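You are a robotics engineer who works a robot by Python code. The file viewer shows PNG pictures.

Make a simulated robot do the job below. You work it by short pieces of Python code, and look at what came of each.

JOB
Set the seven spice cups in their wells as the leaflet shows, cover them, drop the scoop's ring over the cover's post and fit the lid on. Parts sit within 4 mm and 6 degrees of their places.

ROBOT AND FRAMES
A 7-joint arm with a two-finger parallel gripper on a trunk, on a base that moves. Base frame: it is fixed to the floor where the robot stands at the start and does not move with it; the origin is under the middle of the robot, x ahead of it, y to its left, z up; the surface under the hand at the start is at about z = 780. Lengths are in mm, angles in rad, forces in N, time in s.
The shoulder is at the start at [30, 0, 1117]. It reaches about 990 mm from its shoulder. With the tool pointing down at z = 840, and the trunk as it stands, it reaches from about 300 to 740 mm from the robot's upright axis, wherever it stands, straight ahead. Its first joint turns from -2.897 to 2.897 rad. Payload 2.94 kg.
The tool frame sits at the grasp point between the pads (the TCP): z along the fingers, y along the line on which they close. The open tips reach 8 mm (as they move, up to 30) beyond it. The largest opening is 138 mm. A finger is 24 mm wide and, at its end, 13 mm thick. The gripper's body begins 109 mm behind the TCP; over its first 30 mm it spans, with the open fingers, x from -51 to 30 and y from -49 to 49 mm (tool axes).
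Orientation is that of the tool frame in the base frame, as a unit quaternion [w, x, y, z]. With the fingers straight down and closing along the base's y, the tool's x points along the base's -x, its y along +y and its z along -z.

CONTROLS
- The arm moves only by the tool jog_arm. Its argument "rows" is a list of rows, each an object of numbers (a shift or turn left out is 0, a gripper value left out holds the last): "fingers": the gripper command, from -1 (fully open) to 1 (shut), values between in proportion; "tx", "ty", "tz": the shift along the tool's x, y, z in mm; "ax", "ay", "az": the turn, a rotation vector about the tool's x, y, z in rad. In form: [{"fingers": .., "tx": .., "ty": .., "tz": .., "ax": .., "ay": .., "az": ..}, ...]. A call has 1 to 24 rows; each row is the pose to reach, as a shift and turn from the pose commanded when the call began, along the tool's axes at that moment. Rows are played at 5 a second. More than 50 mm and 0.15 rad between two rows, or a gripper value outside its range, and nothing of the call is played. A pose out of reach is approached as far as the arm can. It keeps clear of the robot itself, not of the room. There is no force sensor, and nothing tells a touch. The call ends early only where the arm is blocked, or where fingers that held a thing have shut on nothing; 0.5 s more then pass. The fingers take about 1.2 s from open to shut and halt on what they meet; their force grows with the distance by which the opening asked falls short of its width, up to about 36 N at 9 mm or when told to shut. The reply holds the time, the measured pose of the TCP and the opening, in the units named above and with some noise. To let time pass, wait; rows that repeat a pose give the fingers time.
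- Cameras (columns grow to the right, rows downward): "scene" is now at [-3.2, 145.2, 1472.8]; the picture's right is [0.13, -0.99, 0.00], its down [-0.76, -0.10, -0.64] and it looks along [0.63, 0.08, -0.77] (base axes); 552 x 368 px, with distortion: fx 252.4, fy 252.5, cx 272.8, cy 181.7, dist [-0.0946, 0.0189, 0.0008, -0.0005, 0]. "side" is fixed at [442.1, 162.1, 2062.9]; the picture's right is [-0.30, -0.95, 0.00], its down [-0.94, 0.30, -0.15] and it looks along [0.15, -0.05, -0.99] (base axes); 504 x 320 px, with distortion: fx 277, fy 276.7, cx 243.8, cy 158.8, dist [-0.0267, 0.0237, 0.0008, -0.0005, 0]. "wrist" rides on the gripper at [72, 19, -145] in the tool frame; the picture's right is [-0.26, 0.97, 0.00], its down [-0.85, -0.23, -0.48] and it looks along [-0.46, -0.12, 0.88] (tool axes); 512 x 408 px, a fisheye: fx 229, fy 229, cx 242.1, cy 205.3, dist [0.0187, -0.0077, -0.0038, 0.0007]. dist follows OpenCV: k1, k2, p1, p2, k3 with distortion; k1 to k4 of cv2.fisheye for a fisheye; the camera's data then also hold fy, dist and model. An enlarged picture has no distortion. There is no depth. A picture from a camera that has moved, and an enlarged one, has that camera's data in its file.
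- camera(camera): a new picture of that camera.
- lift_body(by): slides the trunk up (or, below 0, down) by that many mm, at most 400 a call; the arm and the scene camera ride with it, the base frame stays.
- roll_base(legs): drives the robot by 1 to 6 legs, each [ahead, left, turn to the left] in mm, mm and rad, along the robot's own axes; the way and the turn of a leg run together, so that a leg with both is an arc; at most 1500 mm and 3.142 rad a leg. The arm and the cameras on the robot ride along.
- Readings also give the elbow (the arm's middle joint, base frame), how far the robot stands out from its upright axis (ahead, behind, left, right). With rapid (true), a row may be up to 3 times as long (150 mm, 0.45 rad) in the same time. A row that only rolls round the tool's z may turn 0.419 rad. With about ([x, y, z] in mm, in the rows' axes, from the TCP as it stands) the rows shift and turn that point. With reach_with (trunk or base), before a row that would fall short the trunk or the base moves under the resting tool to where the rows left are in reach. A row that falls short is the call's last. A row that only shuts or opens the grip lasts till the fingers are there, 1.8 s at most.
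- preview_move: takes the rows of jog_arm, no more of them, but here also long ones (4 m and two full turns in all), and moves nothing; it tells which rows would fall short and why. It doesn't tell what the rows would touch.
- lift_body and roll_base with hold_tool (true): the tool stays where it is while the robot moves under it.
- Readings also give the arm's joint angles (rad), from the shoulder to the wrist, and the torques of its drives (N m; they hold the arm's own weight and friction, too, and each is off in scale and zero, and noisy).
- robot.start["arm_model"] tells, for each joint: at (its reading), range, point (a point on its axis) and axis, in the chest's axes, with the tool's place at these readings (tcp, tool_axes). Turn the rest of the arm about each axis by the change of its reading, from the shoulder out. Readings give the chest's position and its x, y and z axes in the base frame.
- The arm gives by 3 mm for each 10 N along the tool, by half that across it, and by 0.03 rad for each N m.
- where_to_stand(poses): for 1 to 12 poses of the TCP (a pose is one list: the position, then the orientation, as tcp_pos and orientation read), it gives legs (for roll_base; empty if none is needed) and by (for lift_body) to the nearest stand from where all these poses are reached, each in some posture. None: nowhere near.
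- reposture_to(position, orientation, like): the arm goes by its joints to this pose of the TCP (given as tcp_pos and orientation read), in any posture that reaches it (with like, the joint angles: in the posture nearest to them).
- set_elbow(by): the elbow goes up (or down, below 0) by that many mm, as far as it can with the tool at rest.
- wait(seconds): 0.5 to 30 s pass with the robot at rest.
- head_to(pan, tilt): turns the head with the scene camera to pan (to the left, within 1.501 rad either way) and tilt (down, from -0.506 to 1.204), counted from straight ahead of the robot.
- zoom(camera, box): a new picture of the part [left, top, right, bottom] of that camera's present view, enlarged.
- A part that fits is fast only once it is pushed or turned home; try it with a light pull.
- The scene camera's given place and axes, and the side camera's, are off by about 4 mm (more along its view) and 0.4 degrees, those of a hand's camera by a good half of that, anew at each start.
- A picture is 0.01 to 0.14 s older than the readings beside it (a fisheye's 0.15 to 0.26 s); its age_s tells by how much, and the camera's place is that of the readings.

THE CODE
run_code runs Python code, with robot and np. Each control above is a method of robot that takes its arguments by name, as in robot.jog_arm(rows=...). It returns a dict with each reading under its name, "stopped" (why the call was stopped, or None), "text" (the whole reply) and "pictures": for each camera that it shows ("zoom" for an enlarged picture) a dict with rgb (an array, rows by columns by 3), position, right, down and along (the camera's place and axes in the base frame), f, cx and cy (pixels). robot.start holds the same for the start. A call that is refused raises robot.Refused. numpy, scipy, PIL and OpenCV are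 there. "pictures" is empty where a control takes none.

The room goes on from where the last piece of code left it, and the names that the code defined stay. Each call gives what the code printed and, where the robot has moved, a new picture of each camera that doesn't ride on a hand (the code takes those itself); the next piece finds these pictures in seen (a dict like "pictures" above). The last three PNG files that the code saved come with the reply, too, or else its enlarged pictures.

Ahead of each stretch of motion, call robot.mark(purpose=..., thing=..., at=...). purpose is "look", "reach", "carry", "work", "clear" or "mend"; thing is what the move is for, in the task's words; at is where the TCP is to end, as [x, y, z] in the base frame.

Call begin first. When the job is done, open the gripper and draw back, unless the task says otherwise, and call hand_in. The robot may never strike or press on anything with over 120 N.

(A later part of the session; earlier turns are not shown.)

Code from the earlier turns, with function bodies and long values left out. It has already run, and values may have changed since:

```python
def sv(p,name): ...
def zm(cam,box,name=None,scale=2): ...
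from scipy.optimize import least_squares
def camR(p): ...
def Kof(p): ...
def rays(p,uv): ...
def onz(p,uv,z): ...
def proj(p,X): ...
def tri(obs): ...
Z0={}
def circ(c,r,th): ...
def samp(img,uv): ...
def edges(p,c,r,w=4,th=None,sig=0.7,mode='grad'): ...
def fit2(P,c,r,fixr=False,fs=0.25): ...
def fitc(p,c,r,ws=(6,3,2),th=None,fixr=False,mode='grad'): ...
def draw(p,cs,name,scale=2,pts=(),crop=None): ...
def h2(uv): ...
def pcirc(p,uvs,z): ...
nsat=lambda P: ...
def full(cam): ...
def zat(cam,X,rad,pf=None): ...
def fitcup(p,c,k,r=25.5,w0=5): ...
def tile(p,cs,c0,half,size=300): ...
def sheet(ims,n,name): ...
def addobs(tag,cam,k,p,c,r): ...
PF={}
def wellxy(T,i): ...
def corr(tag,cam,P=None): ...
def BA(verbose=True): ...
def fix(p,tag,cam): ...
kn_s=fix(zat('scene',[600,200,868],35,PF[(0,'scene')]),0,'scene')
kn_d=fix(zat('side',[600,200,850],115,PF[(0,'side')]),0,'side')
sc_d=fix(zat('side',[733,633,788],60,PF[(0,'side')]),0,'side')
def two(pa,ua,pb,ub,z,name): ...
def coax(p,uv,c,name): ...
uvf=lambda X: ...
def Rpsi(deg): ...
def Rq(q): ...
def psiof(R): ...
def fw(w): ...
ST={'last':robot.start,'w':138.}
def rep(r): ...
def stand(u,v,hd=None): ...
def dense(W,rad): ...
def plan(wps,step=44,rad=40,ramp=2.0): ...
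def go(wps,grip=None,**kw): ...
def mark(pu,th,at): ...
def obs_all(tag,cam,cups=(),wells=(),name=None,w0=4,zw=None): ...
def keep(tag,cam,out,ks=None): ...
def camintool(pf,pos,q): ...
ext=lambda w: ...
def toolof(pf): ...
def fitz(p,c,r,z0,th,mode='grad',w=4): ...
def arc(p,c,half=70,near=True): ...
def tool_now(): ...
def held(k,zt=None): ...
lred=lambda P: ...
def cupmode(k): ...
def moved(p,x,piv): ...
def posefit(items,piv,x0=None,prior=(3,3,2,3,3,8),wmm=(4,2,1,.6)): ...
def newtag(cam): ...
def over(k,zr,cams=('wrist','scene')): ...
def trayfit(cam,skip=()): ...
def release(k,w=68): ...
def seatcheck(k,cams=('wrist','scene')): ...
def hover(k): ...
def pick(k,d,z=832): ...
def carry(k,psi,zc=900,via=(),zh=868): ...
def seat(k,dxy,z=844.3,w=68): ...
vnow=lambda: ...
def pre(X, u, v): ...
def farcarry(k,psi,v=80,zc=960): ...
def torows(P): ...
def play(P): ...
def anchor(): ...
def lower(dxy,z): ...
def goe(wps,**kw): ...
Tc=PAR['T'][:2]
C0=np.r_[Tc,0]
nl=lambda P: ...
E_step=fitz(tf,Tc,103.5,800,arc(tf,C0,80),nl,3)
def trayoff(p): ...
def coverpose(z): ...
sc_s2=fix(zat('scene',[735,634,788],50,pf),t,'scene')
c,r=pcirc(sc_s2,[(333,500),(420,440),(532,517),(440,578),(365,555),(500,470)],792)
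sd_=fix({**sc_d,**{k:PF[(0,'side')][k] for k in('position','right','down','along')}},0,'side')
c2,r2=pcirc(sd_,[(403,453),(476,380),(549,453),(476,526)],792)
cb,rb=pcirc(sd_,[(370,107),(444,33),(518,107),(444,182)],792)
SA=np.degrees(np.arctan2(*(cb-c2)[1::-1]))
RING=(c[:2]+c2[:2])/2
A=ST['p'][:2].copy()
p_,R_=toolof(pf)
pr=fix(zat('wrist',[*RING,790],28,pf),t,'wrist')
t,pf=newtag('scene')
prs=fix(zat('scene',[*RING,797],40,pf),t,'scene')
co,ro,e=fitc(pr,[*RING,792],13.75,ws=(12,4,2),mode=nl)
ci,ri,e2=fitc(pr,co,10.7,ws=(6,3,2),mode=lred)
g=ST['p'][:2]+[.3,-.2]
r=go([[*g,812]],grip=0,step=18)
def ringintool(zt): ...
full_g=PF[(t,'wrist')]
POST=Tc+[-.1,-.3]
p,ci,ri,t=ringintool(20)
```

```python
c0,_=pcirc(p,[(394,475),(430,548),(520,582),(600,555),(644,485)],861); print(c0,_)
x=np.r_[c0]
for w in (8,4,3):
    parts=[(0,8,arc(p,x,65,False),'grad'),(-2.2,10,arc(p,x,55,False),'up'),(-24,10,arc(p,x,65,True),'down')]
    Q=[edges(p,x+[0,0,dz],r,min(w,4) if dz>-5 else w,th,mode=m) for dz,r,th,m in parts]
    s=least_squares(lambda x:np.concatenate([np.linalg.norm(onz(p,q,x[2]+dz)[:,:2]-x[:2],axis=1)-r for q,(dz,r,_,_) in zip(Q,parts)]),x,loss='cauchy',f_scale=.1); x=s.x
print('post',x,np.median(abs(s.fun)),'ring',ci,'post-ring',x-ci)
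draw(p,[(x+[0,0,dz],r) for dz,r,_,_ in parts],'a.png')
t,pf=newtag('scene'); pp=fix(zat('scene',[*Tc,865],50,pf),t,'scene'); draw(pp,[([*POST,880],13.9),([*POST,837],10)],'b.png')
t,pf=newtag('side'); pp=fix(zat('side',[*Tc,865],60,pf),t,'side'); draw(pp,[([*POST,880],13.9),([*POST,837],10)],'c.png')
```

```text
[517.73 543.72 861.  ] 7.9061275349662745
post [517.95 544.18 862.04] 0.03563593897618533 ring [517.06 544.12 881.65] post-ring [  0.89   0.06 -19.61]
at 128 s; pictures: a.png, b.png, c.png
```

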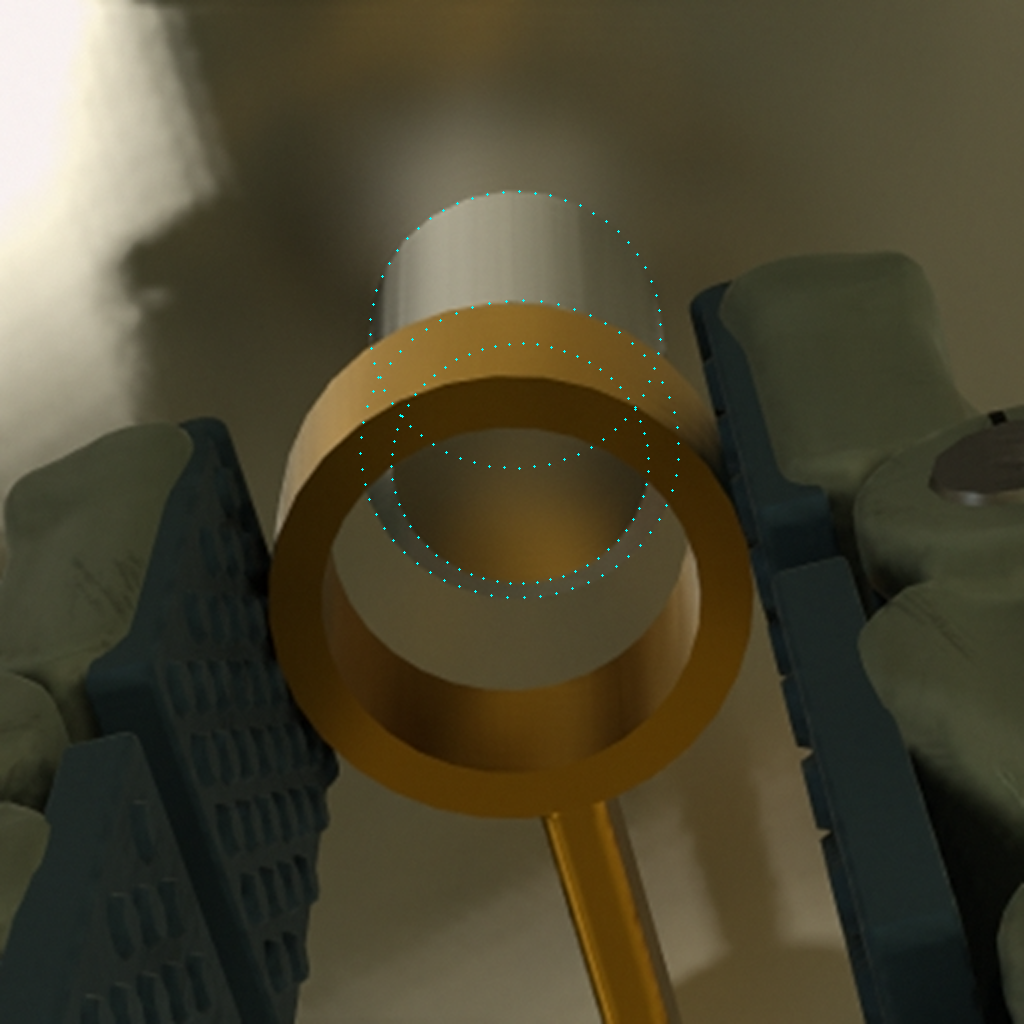

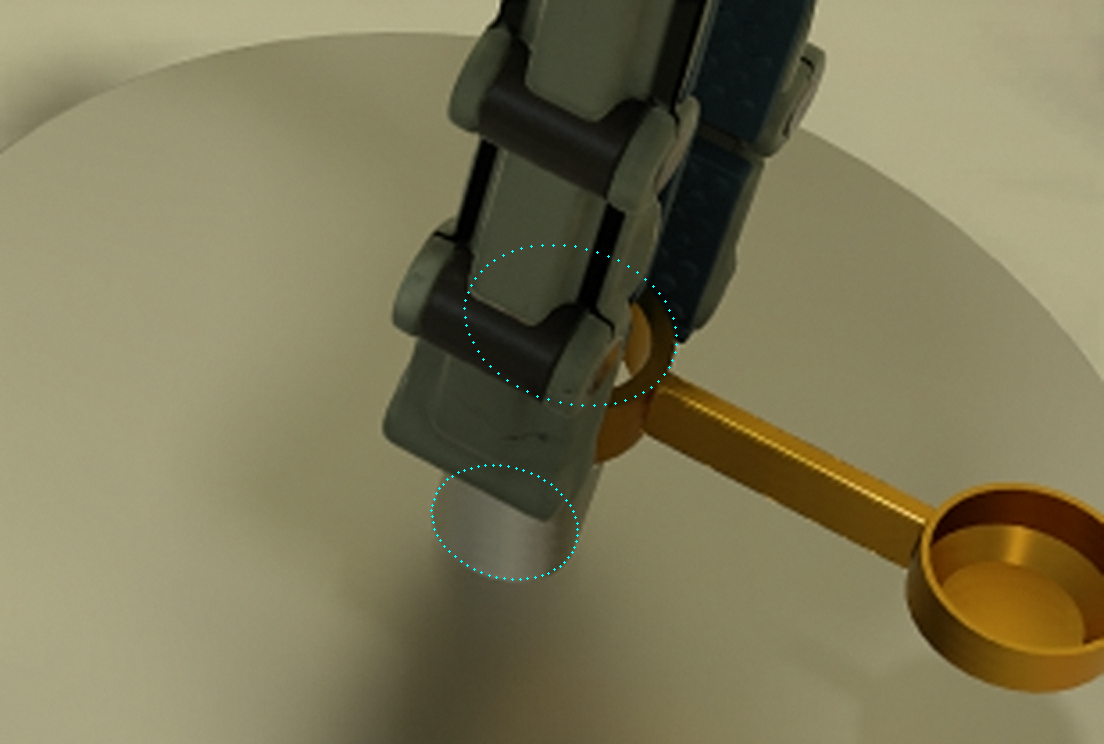

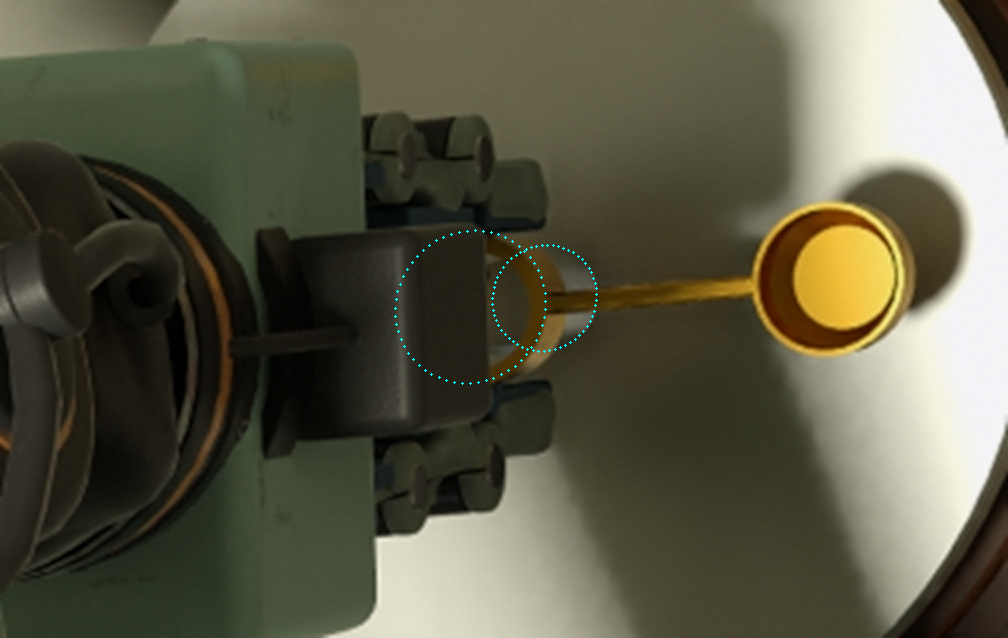

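```python
g=ST['p'][:2]+[.6,0.1]
r=play([[*g,z,-102.8,0] for z in (898,894,890,885,879,873,870,869.2)])
p,ci,ri,t=ringintool(20); draw(p,[(ci,ri)],'a.png')
t,pf=newtag('scene'); pp=fix(zat('scene',[*Tc,840],90,pf),t,'scene'); BW=POST+66.3*np.array([np.cos(np.radians(-102.8)),np.sin(np.radians(-102.8))]); draw(pp,[([*POST,849],13.9),([*BW,849],14),([*POST,837],93)],'b.png')
```

```text
t 129.7 stop None tcp [517.5, 548.3, 868.6] psi -102.66 tilt [ 0.63 -7.18] w 28.5 | cmd [517.19 547.49 869.2 ] -102.8 | base [23.4, 392.8, 0.302] chest [24.1, 394.6, 1117.8]
    q [-0.272, 0.653, -0.354, 1.827, 0.318, 0.719, 1.838] tau [0.23, -15.58, -2.24, -3.99, 0.0, -0.12, 0.14]
ring in tool [-0.28  0.6  20.  ] 10.770179068012123 0.0632872146950012 tcp [517.64 545.09 869.37] [-0.62 -6.64]
at 130 s; pictures: scene, side, a.png, b.png
```

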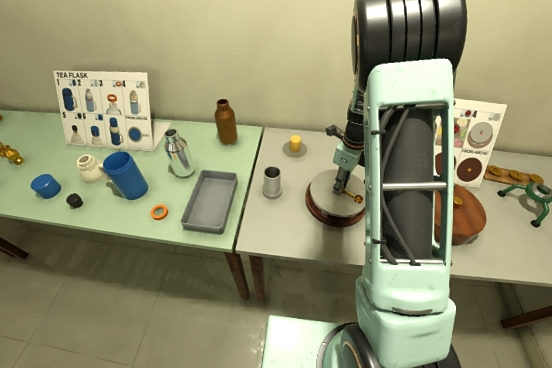

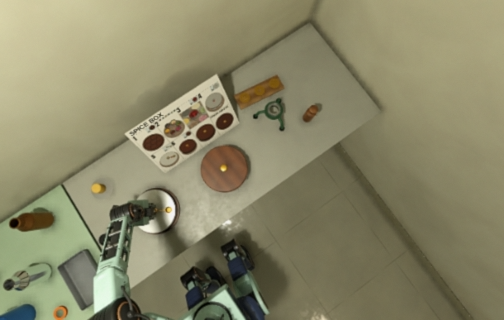

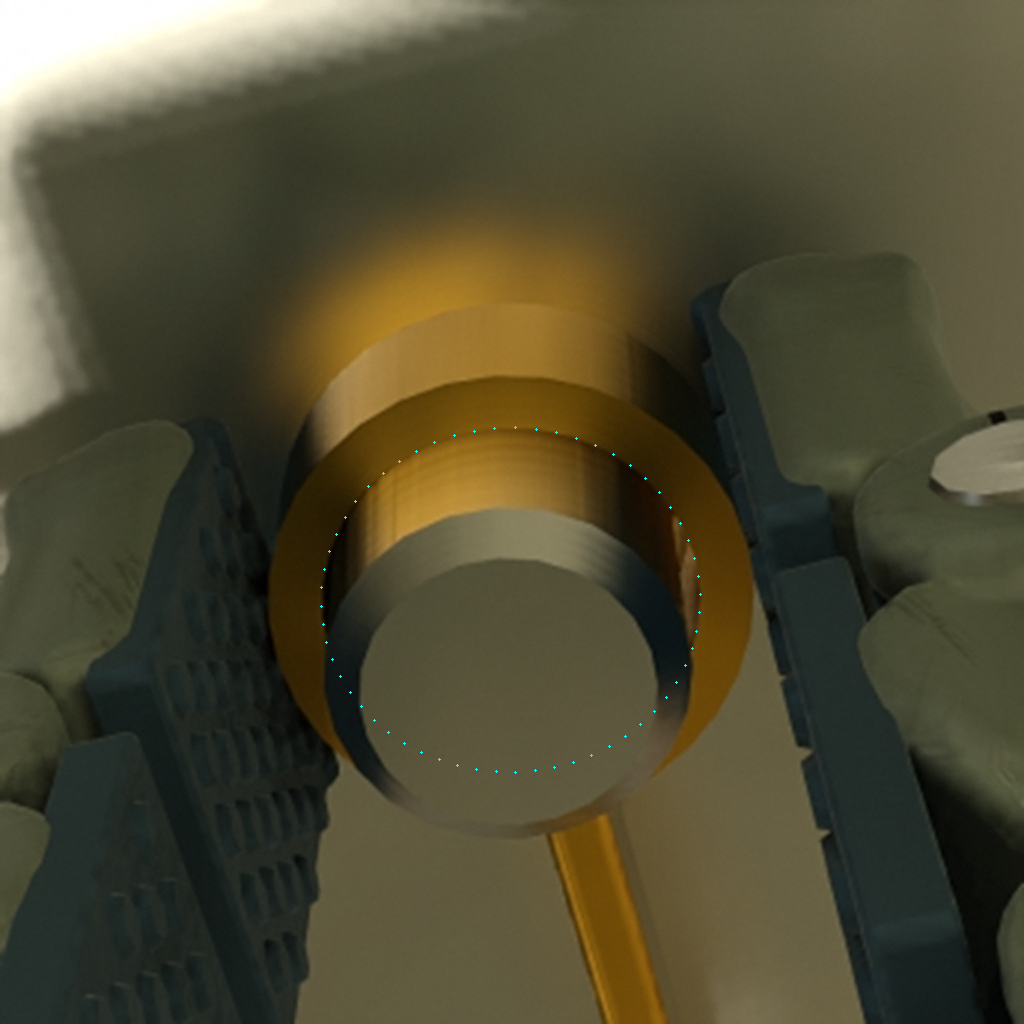

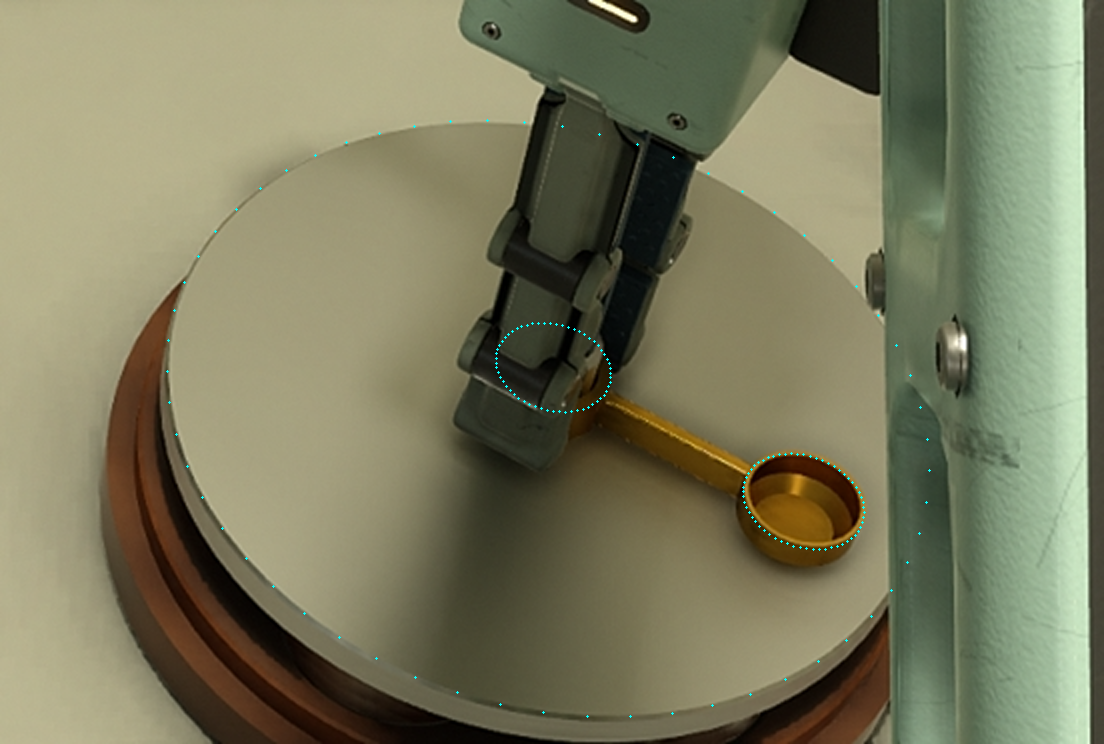

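```python
release('scoop',50)
def refix(p,tag,cam): return fix({**p,**{k:PF[(tag,cam)][k] for k in('position','right','down','along')}},tag,cam)
ks_,kd_=refix(kn_s,0,'scene'),refix(kn_d,0,'side')
kn=two(ks_,[(412,365),(535,272),(655,365),(533,445)],kd_,[(446,291),(488,249),(530,291),(488,334)],870,'knob')
coax(ks_,[(458,500),(480,535),(528,550),(580,533),(599,500)],kn,'stem base')
KN=kn[:2]; mark('reach','lid',[*KN,884]); A=ST['p'][:2].copy()
goe([[*A,912,-102.8,50],[*KN,945,-30,52],[*KN,914]],rad=22,step=44)
t,pf=newtag('wrist'); p_,R_=toolof(pf); print(p_,R_[:2,2]*1000)
pk=fix(zat('wrist',[*KN,870],32,pf),t,'wrist'); draw(pk,[([*KN,kn[2]],15)],'a.png')
pl=fix(zat('wrist',[*KN,850],110,pf),t,'wrist'); cl,rl,e=fitc(pl,[*KN,848],104,ws=(6,3,2),mode=nsat); print('lid',cl,rl,e,R_.T@(cl-p_))
t,pf=newtag('scene'); pp=fix(zat('scene',[*Tc,815],115,pf),t,'scene'); print(trayoff(pp)); draw(pp,[([*POST,849],13.9),([*BW,849],14),([*POST,837],93),([*POST,827],93.75),([*POST,861],8)],'b.png'); tray_ref_s=pp
t,pf=newtag('side'); pp=fix(zat('side',[*Tc,825],115,pf),t,'side'); draw(pp,[([*POST,849],13.9),([*BW,849],14),([*POST,837],93),([*Tc,800],104),([*POST,861],8)],'c.png'); tray_ref_d=pp
```

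```text
t 130.2 stop None tcp [517.5, 548.5, 868.7] psi -102.75 tilt [-3.75  4.69] w 50.3 | cmd [517.19 547.49 869.2 ] -102.8 | base [23.4, 392.8, 0.302] chest [24.1, 394.7, 1117.8]
    q [-0.262, 0.653, -0.347, 1.827, 0.326, 0.721, 1.829] tau [0.23, -15.21, -2.31, -4.04, -0.02, 0.02, 0.16]
knob [600.79 199.68 875.25] [0.17 0.17] 14.88 14.93
stem base [600.77 199.93 850.57] 8.77
t 133.3 stop None tcp [599.3, 200.3, 914.8] psi -29.91 tilt [ 1.93 -0.52] w 50.3 | cmd [600.79 199.68 914.  ] -30.0 | base [23.4, 392.8, 0.302] chest [24.1, 394.6, 1117.8]
    q [0.571, 0.771, -0.141, 1.393, 0.117, 0.984, 0.087] tau [-0.13, -18.61, -1.25, -5.19, -0.03, -0.06, 0.21]
[599.75 198.67 914.4 ] [ 2.31 -1.49]
lid [600.37 200.7  848.  ] 102.83858872639028 0.14737597555732407 [ 0.66  2.07 66.4 ]
  tray edge [-0.28  0.09] 0.088
  tray edge [-0.28  0.07] 0.068
  tray edge [-0.12  0.02] 0.087
[-0.23  0.06]
at 133 s; pictures: scene, side, a.png, b.png, c.png
```

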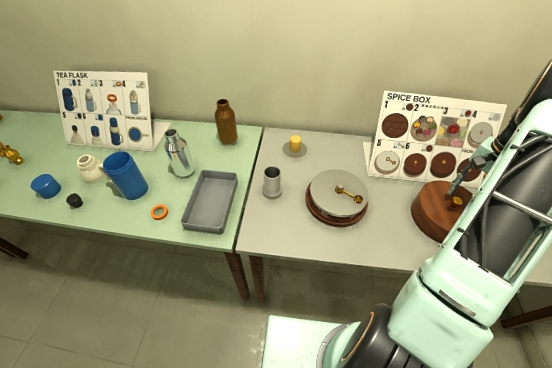

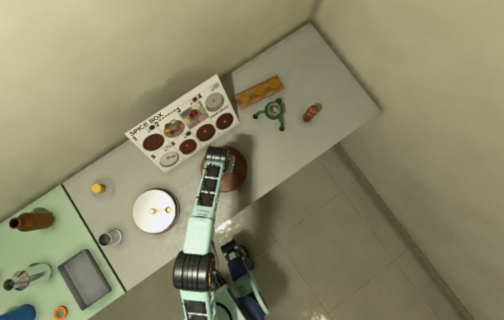

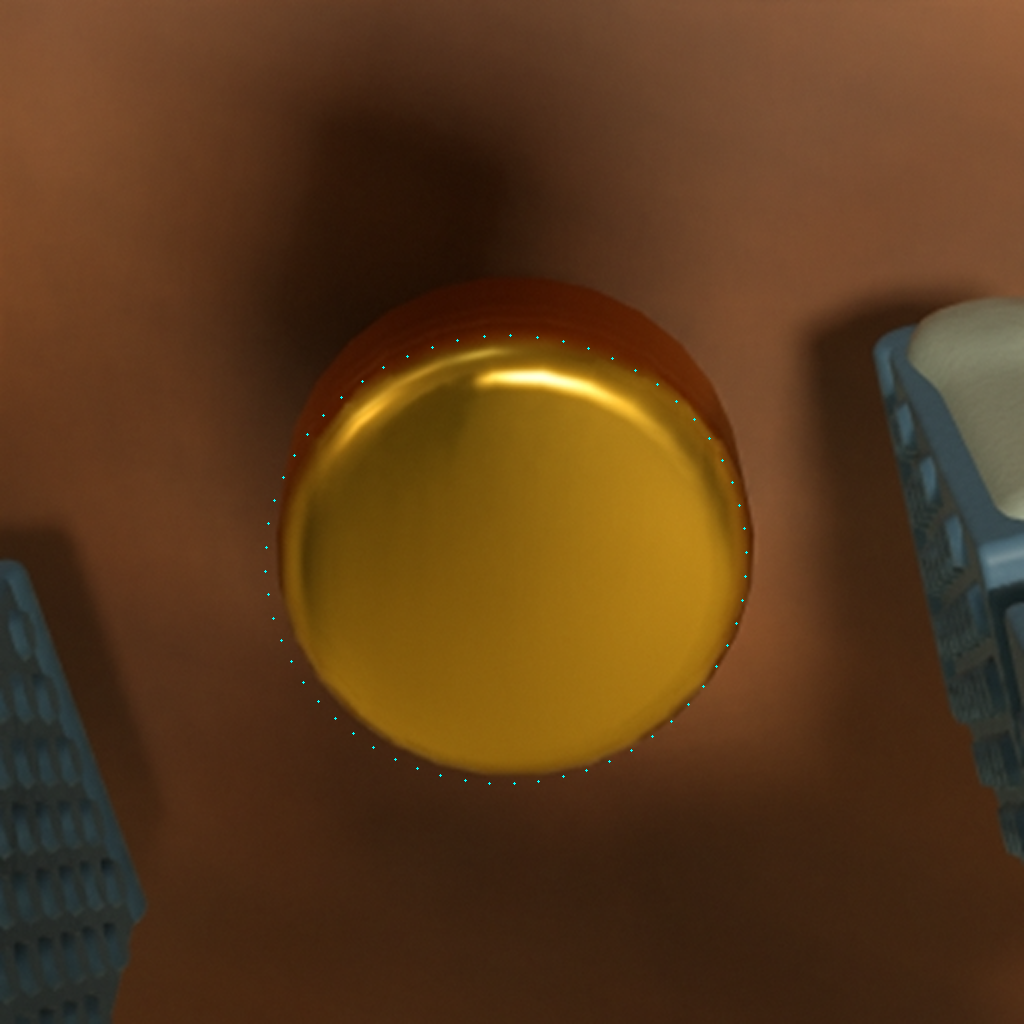

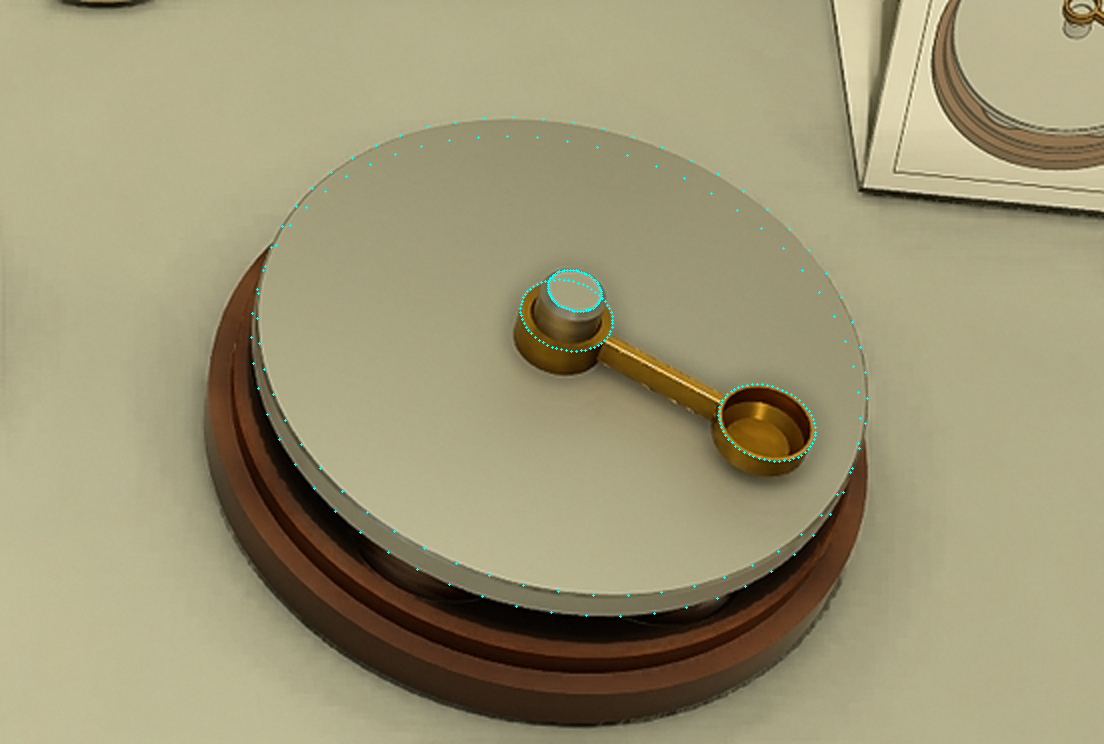

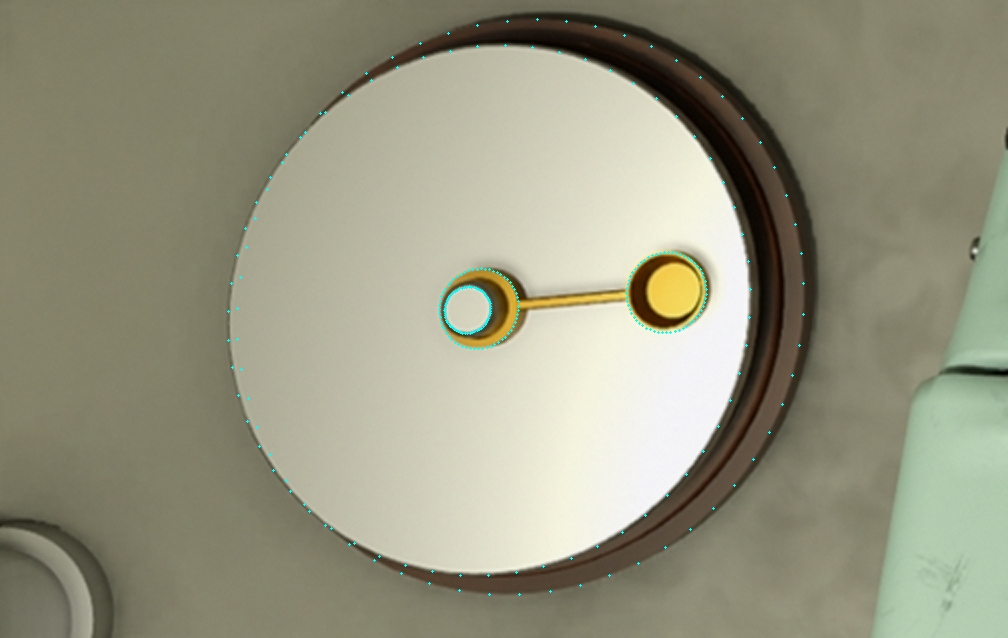

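```python
g=ST['p'][:2]+(Rpsi(-30)@[0.6,1.2,0])[:2]
r=go([[*g,883.5]],grip=0,step=20)
assert 26<r['gripper_width']<33
def lidw(name):
    t,pf=newtag('wrist'); p_,R_=toolof(pf); X=p_+R_@[0,.4,35.5]; pl=fix(zat('wrist',X,110,pf),t,'wrist')
    print('tcp',p_,R_[:2,2]*1000); draw(pl,[(X,104)],name); return pl,pf
lg,lgf=lidw('c.png')
mark('carry','lid',[*Tc,904])
goe([[*g,992,-30],[*Tc,992,-5],[*Tc,950]],rad=22,step=34)
lh,lhf=lidw('b.png')
t,pf=newtag('scene'); ps=fix(zat('scene',[*Tc,850],135,pf),t,'scene'); draw(ps,[([*Tc,846.5],104),([*Tc,914.5],104)],'a.png')
```

```text
t 135.1 stop None tcp [599.7, 200.6, 883.2] psi -29.91 tilt [ 1.93 -0.52] w 29.7 | cmd [600.87 201.02 883.5 ] -30.0 | base [23.4, 392.8, 0.302] chest [24.1, 394.6, 1117.8]
    q [0.571, 0.817, -0.136, 1.407, 0.124, 0.925, 0.086] tau [-0.49, -18.54, -1.28, -5.39, 0.03, -0.08, 0.26]
tcp [600.42 199.18 884.9 ] [ 2.18 -3.45]
t 139.0 stop None tcp [516.4, 548.7, 949.9] psi -5.39 tilt [-4.    0.19] w 29.7 | cmd [516.69 547.69 950.  ] -5.0 | base [23.4, 392.8, 0.302] chest [23.6, 396.5, 1116.8]
    q [0.042, 0.478, 0.047, 1.789, -0.026, 0.878, 0.414] tau [0.04, -15.69, -0.22, -5.75, 0.01, 0.05, 0.13]
tcp [516.8  548.25 949.99] [-3.74  2.33]
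at 139 s; pictures: scene, side, c.png, b.png, a.png
```

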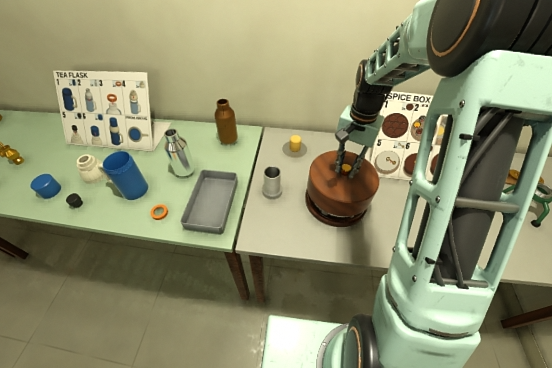

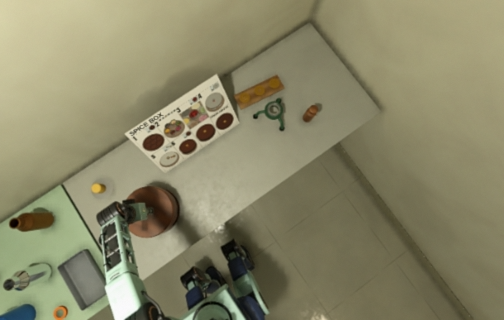

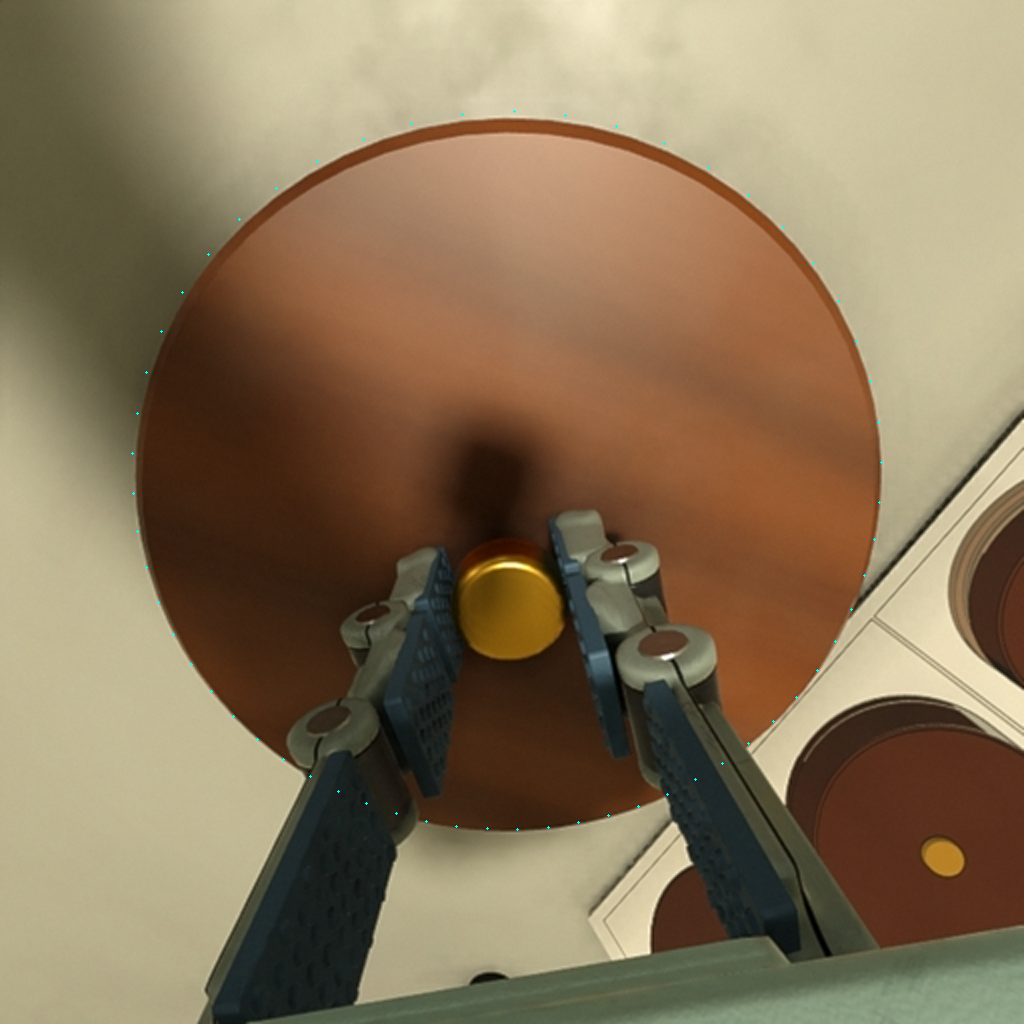

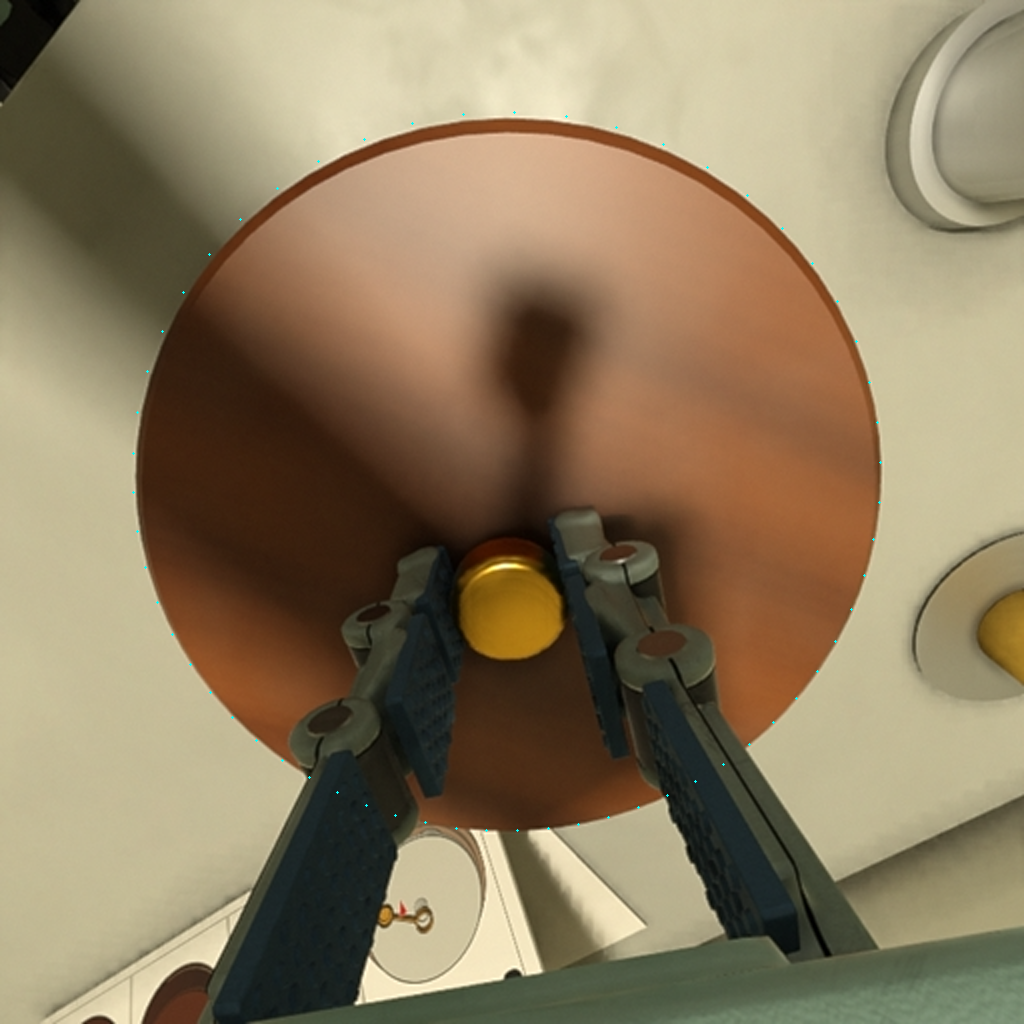

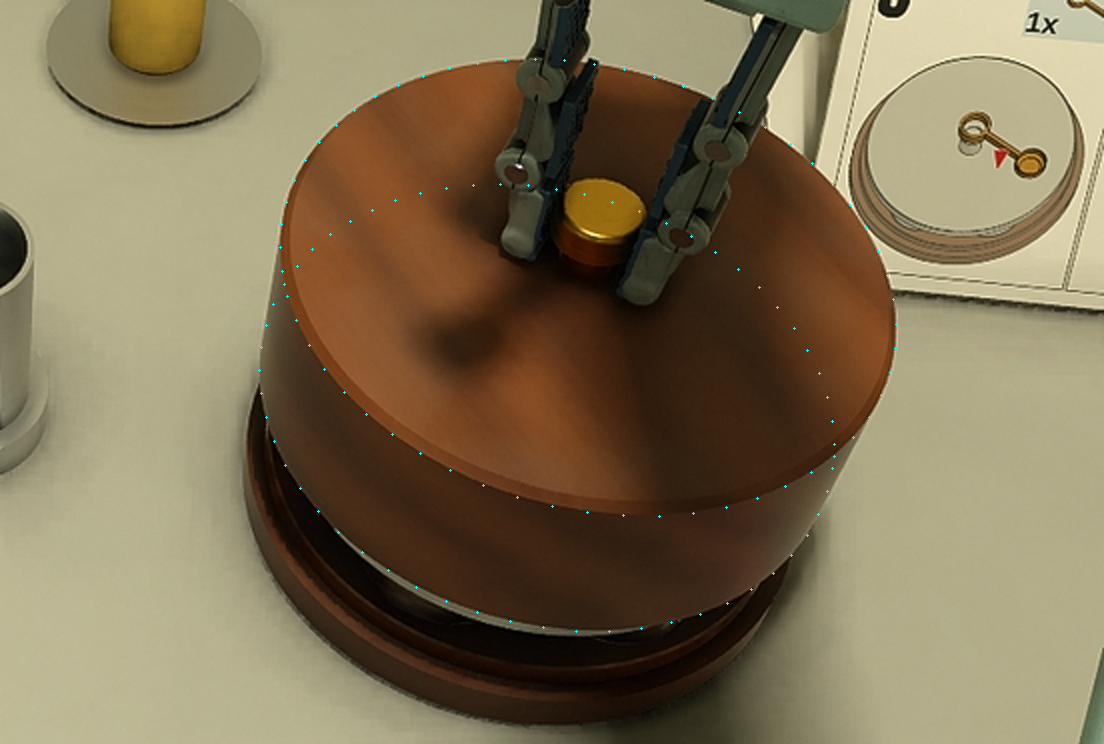

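```python
la=refix(Z0['lid'][0],0,'scene'); ld=refix(kn_d,0,'side')
cL,rL,e=fitc(ld,[*KN,847.5],104,ws=(5,3,2),mode=nsat); print('ref side',cL,rL,e)
cF,rF,e=fitc(la,[*KN,848.5],104,ws=(5,3,2),th=arc(la,np.r_[KN,0],95,False),mode=nsat); print('ref far',cF,rF,e)
cN,rN,e=fitc(la,[*KN,780],104,ws=(5,3,2),th=arc(la,np.r_[KN,0],75,True),mode=nsat,fixr=True); print('ref bottom',cN,rN,e)
def lidpose(zb):
    t,pf=newtag('scene'); ps=fix(zat('scene',[*Tc,zb+15],125,pf),t,'scene')
    cT,_,e=fitc(ps,[*Tc,E_step[0]],E_step[1],ws=(3,2,2),th=arc(ps,C0,65),fixr=True,mode=nl); print('tray step',cT[:2]-Tc,e)
    c1,r1,e=fitc(ps,[*Tc,zb+68.5],rF,ws=(5,3,2),th=arc(ps,C0,95,False),mode=nsat,fixr=True); print('scene far',c1[:2]-Tc,e)
    c2,r2,e=fitc(ps,[*Tc,zb],104,ws=(4,2,2),th=arc(ps,C0,70,True),fixr=True); print('scene bottom',c2[:2]-Tc,e)
    t,pf=newtag('side'); pd=fix(zat('side',[*Tc,zb+30],120,pf),t,'side'); c3,r3,e=fitc(pd,[*Tc,zb+67.5],rL,ws=(5,3,2),mode=nsat,fixr=True); print('side',c3[:2]-Tc,e)
    draw(ps,[(c1,r1),(c2,r2)],'a.png'); draw(pd,[(c3,r3)],'b.png'); return ps,pd
lidpose(846.5)
ST['lean']=np.array([-.002,-.005,0])
g=ST['p'][:2]+[-.2,-.2]
play([[*g,z,-5,0] for z in (947,940,931,924,920.5,919.5)])
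ps,pd=lidpose(816)
```

```text
ref side [601.31 199.69 847.5 ] 103.85591541430536 0.15730452655827065
ref far [600.14 200.14 848.5 ] 103.53344706692687 0.1030795807738798
ref bottom [601.19 200.08 780.  ] 104.0 0.07648568115726562
tray step [-1.18 -1.94] 0.5939913340536549
scene far [-0.67  0.15] 0.1187135164405646
scene bottom [-0.37  0.39] 0.4298456071383967
side [0.99 0.2 ] 0.1945838242468767
t 140.6 stop None tcp [516.1, 547.1, 919.9] psi -5.04 tilt [-0.18 -4.  ] w 29.7 | cmd [516.49 547.49 919.5 ] -5.0 | base [23.4, 392.8, 0.302] chest [23.5, 396.4, 1116.8]
    q [0.037, 0.525, 0.042, 1.815, -0.035, 0.801, 0.415] tau [-0.32, -15.69, 0.3, -5.62, 0.01, 0.1, 0.22]
tray step [-1.27 -2.58] 0.6402406742175657
scene far [ 0.29 -0.5 ] 0.14110835425218227
scene bottom [ 0.62 -0.37] 0.08016675570989662
side [ 1.24 -0.37] 0.1856633443211564
at 141 s; pictures: scene, side, a.png, b.png
```

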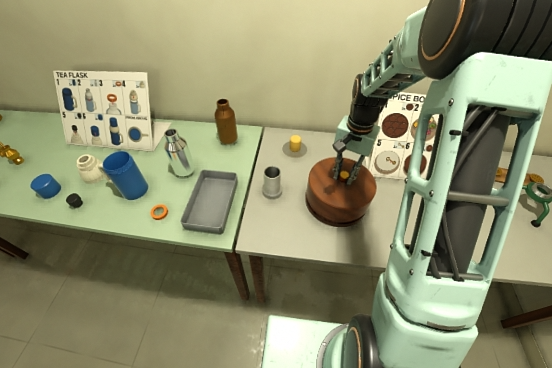

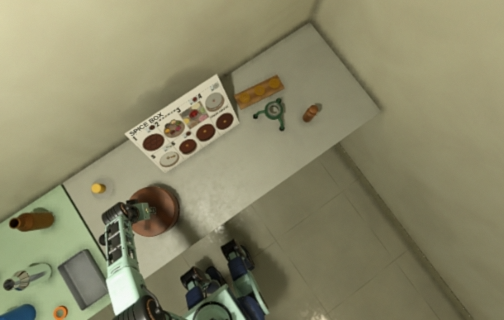

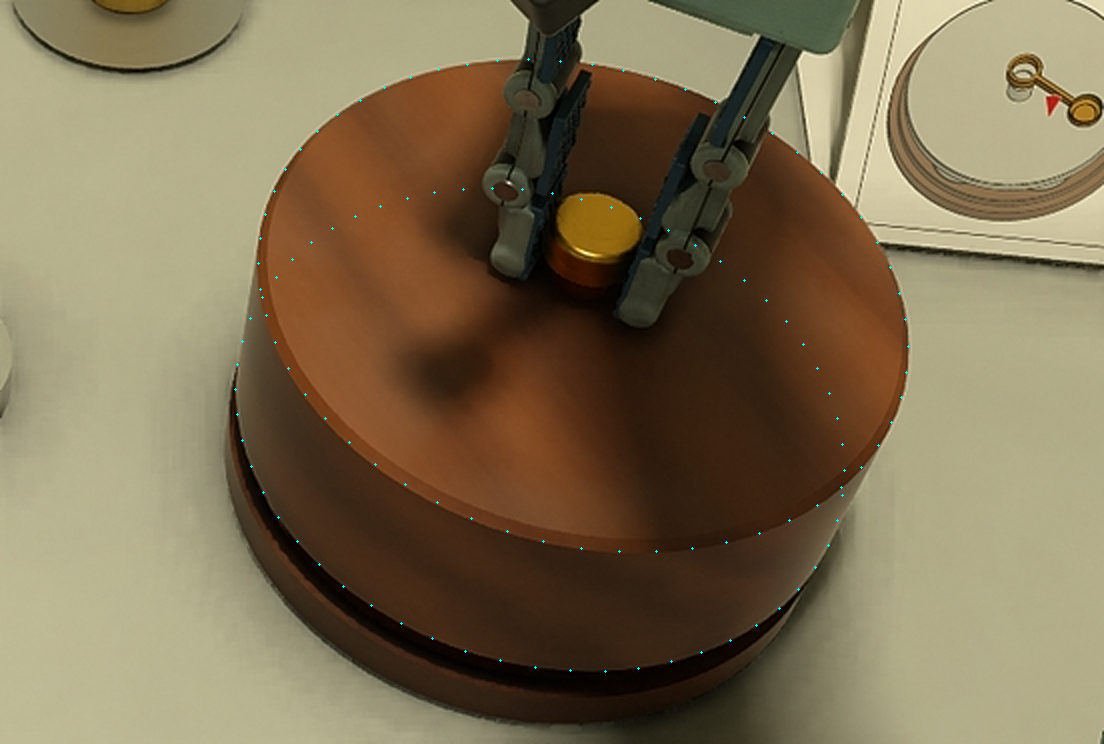

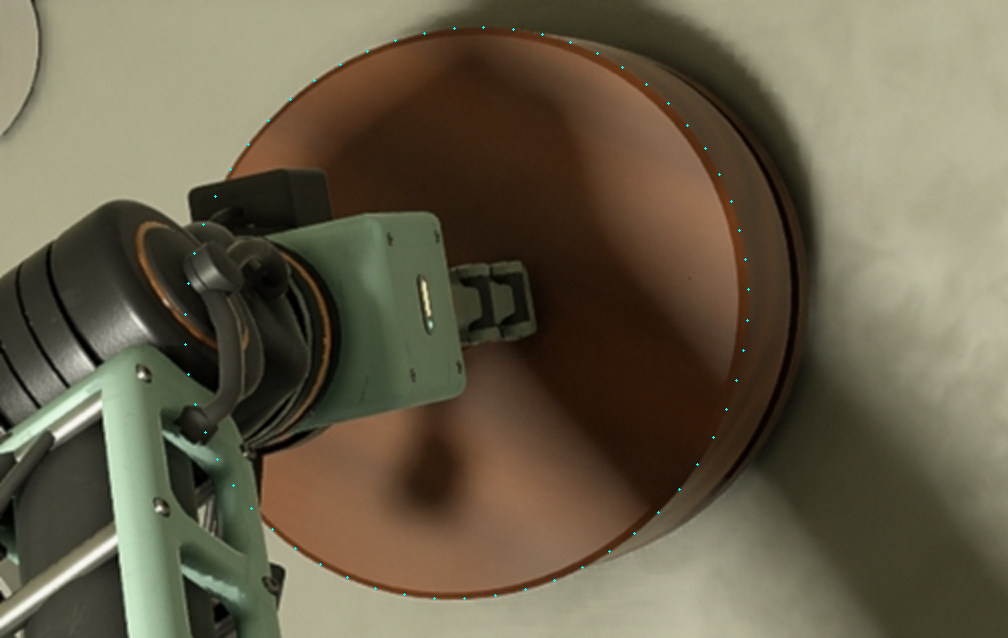

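```python
E_bot=fitz(tray_ref_s,Tc,104,780,arc(tray_ref_s,C0,75),lambda P:P[...,1],4); print(E_bot)
def trayfoot(p):
    c,_,e=fitc(p,[*Tc,E_bot[0]],E_bot[1],ws=(4,2,2),th=arc(p,C0,75),fixr=True,mode=lambda P:P[...,1]); print('tray foot',c[:2]-Tc,e); return c[:2]-Tc
d0=trayfoot(tray_ref_s); d1=trayfoot(ps); assert np.linalg.norm(d1-d0)<.9
g=ST['p'][:2]+[-.7,.3]
play([[*g,z,-5,0] for z in (918,915,911,907,904,903)])
ps,pd=lidpose(800); trayfoot(ps)
```

```text
(np.float64(780.6667545405679), np.float64(104.41587355229812), np.float64(0.1564695633079367))
tray foot [ 0.03 -0.47] 0.18356890364696454
tray foot [ 0.05 -0.39] 0.27145507519765744
t 141.9 stop None tcp [515.4, 547.5, 903.7] psi -5.04 tilt [-0.09 -2.  ] w 29.7 | cmd [515.79 547.79 903.  ] -5.0 | base [23.4, 392.8, 0.302] chest [23.6, 396.5, 1116.8]
    q [0.035, 0.552, 0.042, 1.826, -0.035, 0.763, 0.415] tau [0.52, -16.53, 0.44, -4.71, 0.06, -0.05, 0.13]
tray step [-0.55  1.21] 0.41105296900119015
scene far [-0.44  0.16] 0.12913688675175194
scene bottom [0.12 0.33] 0.3224423584520508
side [0.3  0.23] 0.157954317136749
tray foot [-0.61 -1.27] 0.4106216022165299
at 142 s; pictures: scene, side, a.png, b.png
```

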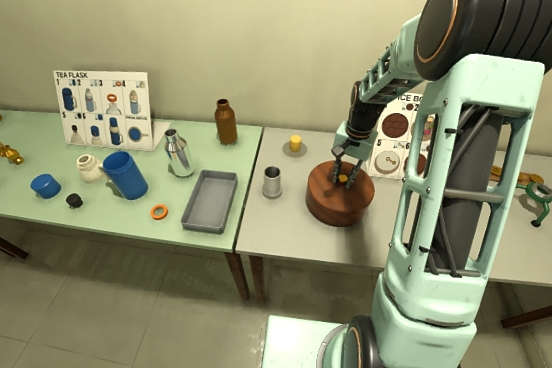

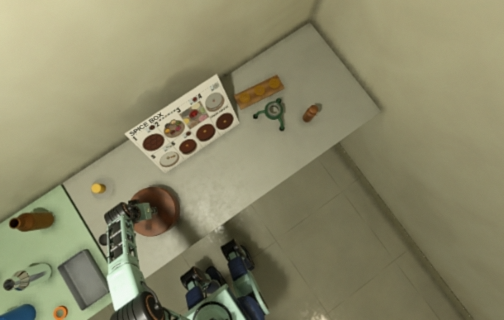

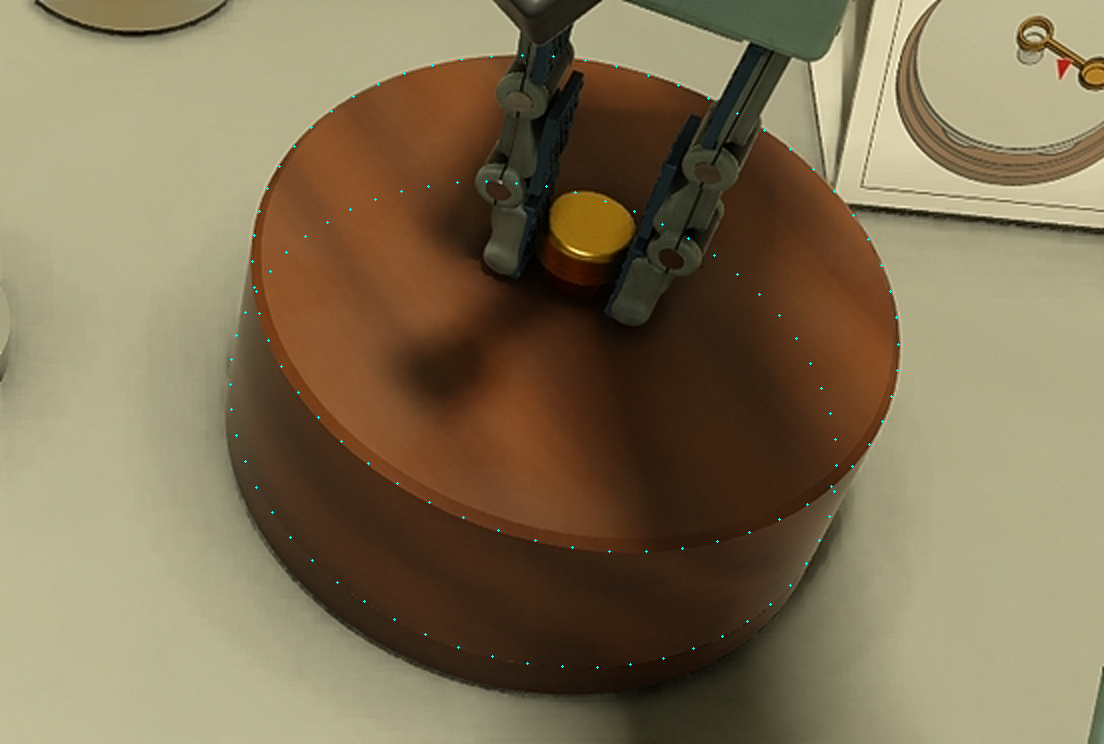

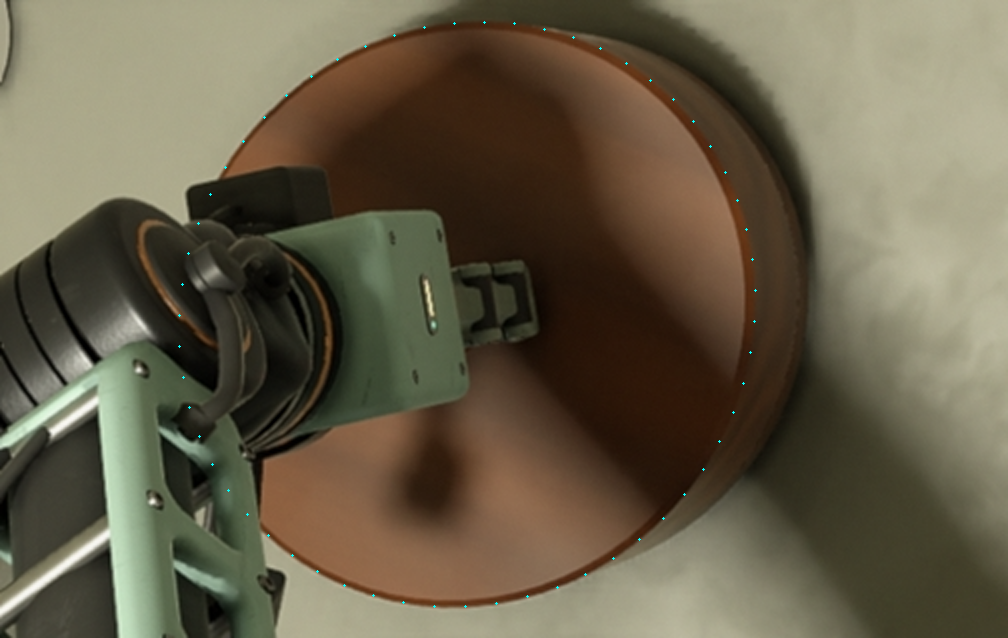

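```python
mark('work','lid',[*g,903])
play([[*g,z,-5,0] for z in (900.5,898)])
ps,pd=lidpose(800)
t,pf=newtag('scene'); a=arc(ps,C0,1)[30]; draw(fix(zat('scene',[*(Tc+104*np.array([np.cos(a),np.sin(a)])),810],55,pf),t,'scene'),[],'c.png')
```

```text
t 142.4 stop None tcp [515.4, 547.3, 903.6] psi -4.93 tilt [ 4.   -0.17] w 29.7 | cmd [515.79 547.79 898.  ] -5.0 | base [23.4, 392.8, 0.302] chest [21.8, 395.5, 1116.1]
    q [0.035, 0.555, 0.042, 1.824, -0.035, 0.761, 0.415] tau [-0.28, -10.94, -0.51, -3.6, -0.12, -0.59, 0.27]
tray step [-0.63  0.72] 0.2899639331914443
scene far [-0.59 -0.03] 0.11385751727688387
scene bottom [-0.1  -0.04] 0.2593677189581527
side [0.27 0.01] 0.15696465349999755
at 142 s; pictures: scene, side, a.png, b.png, c.png
```

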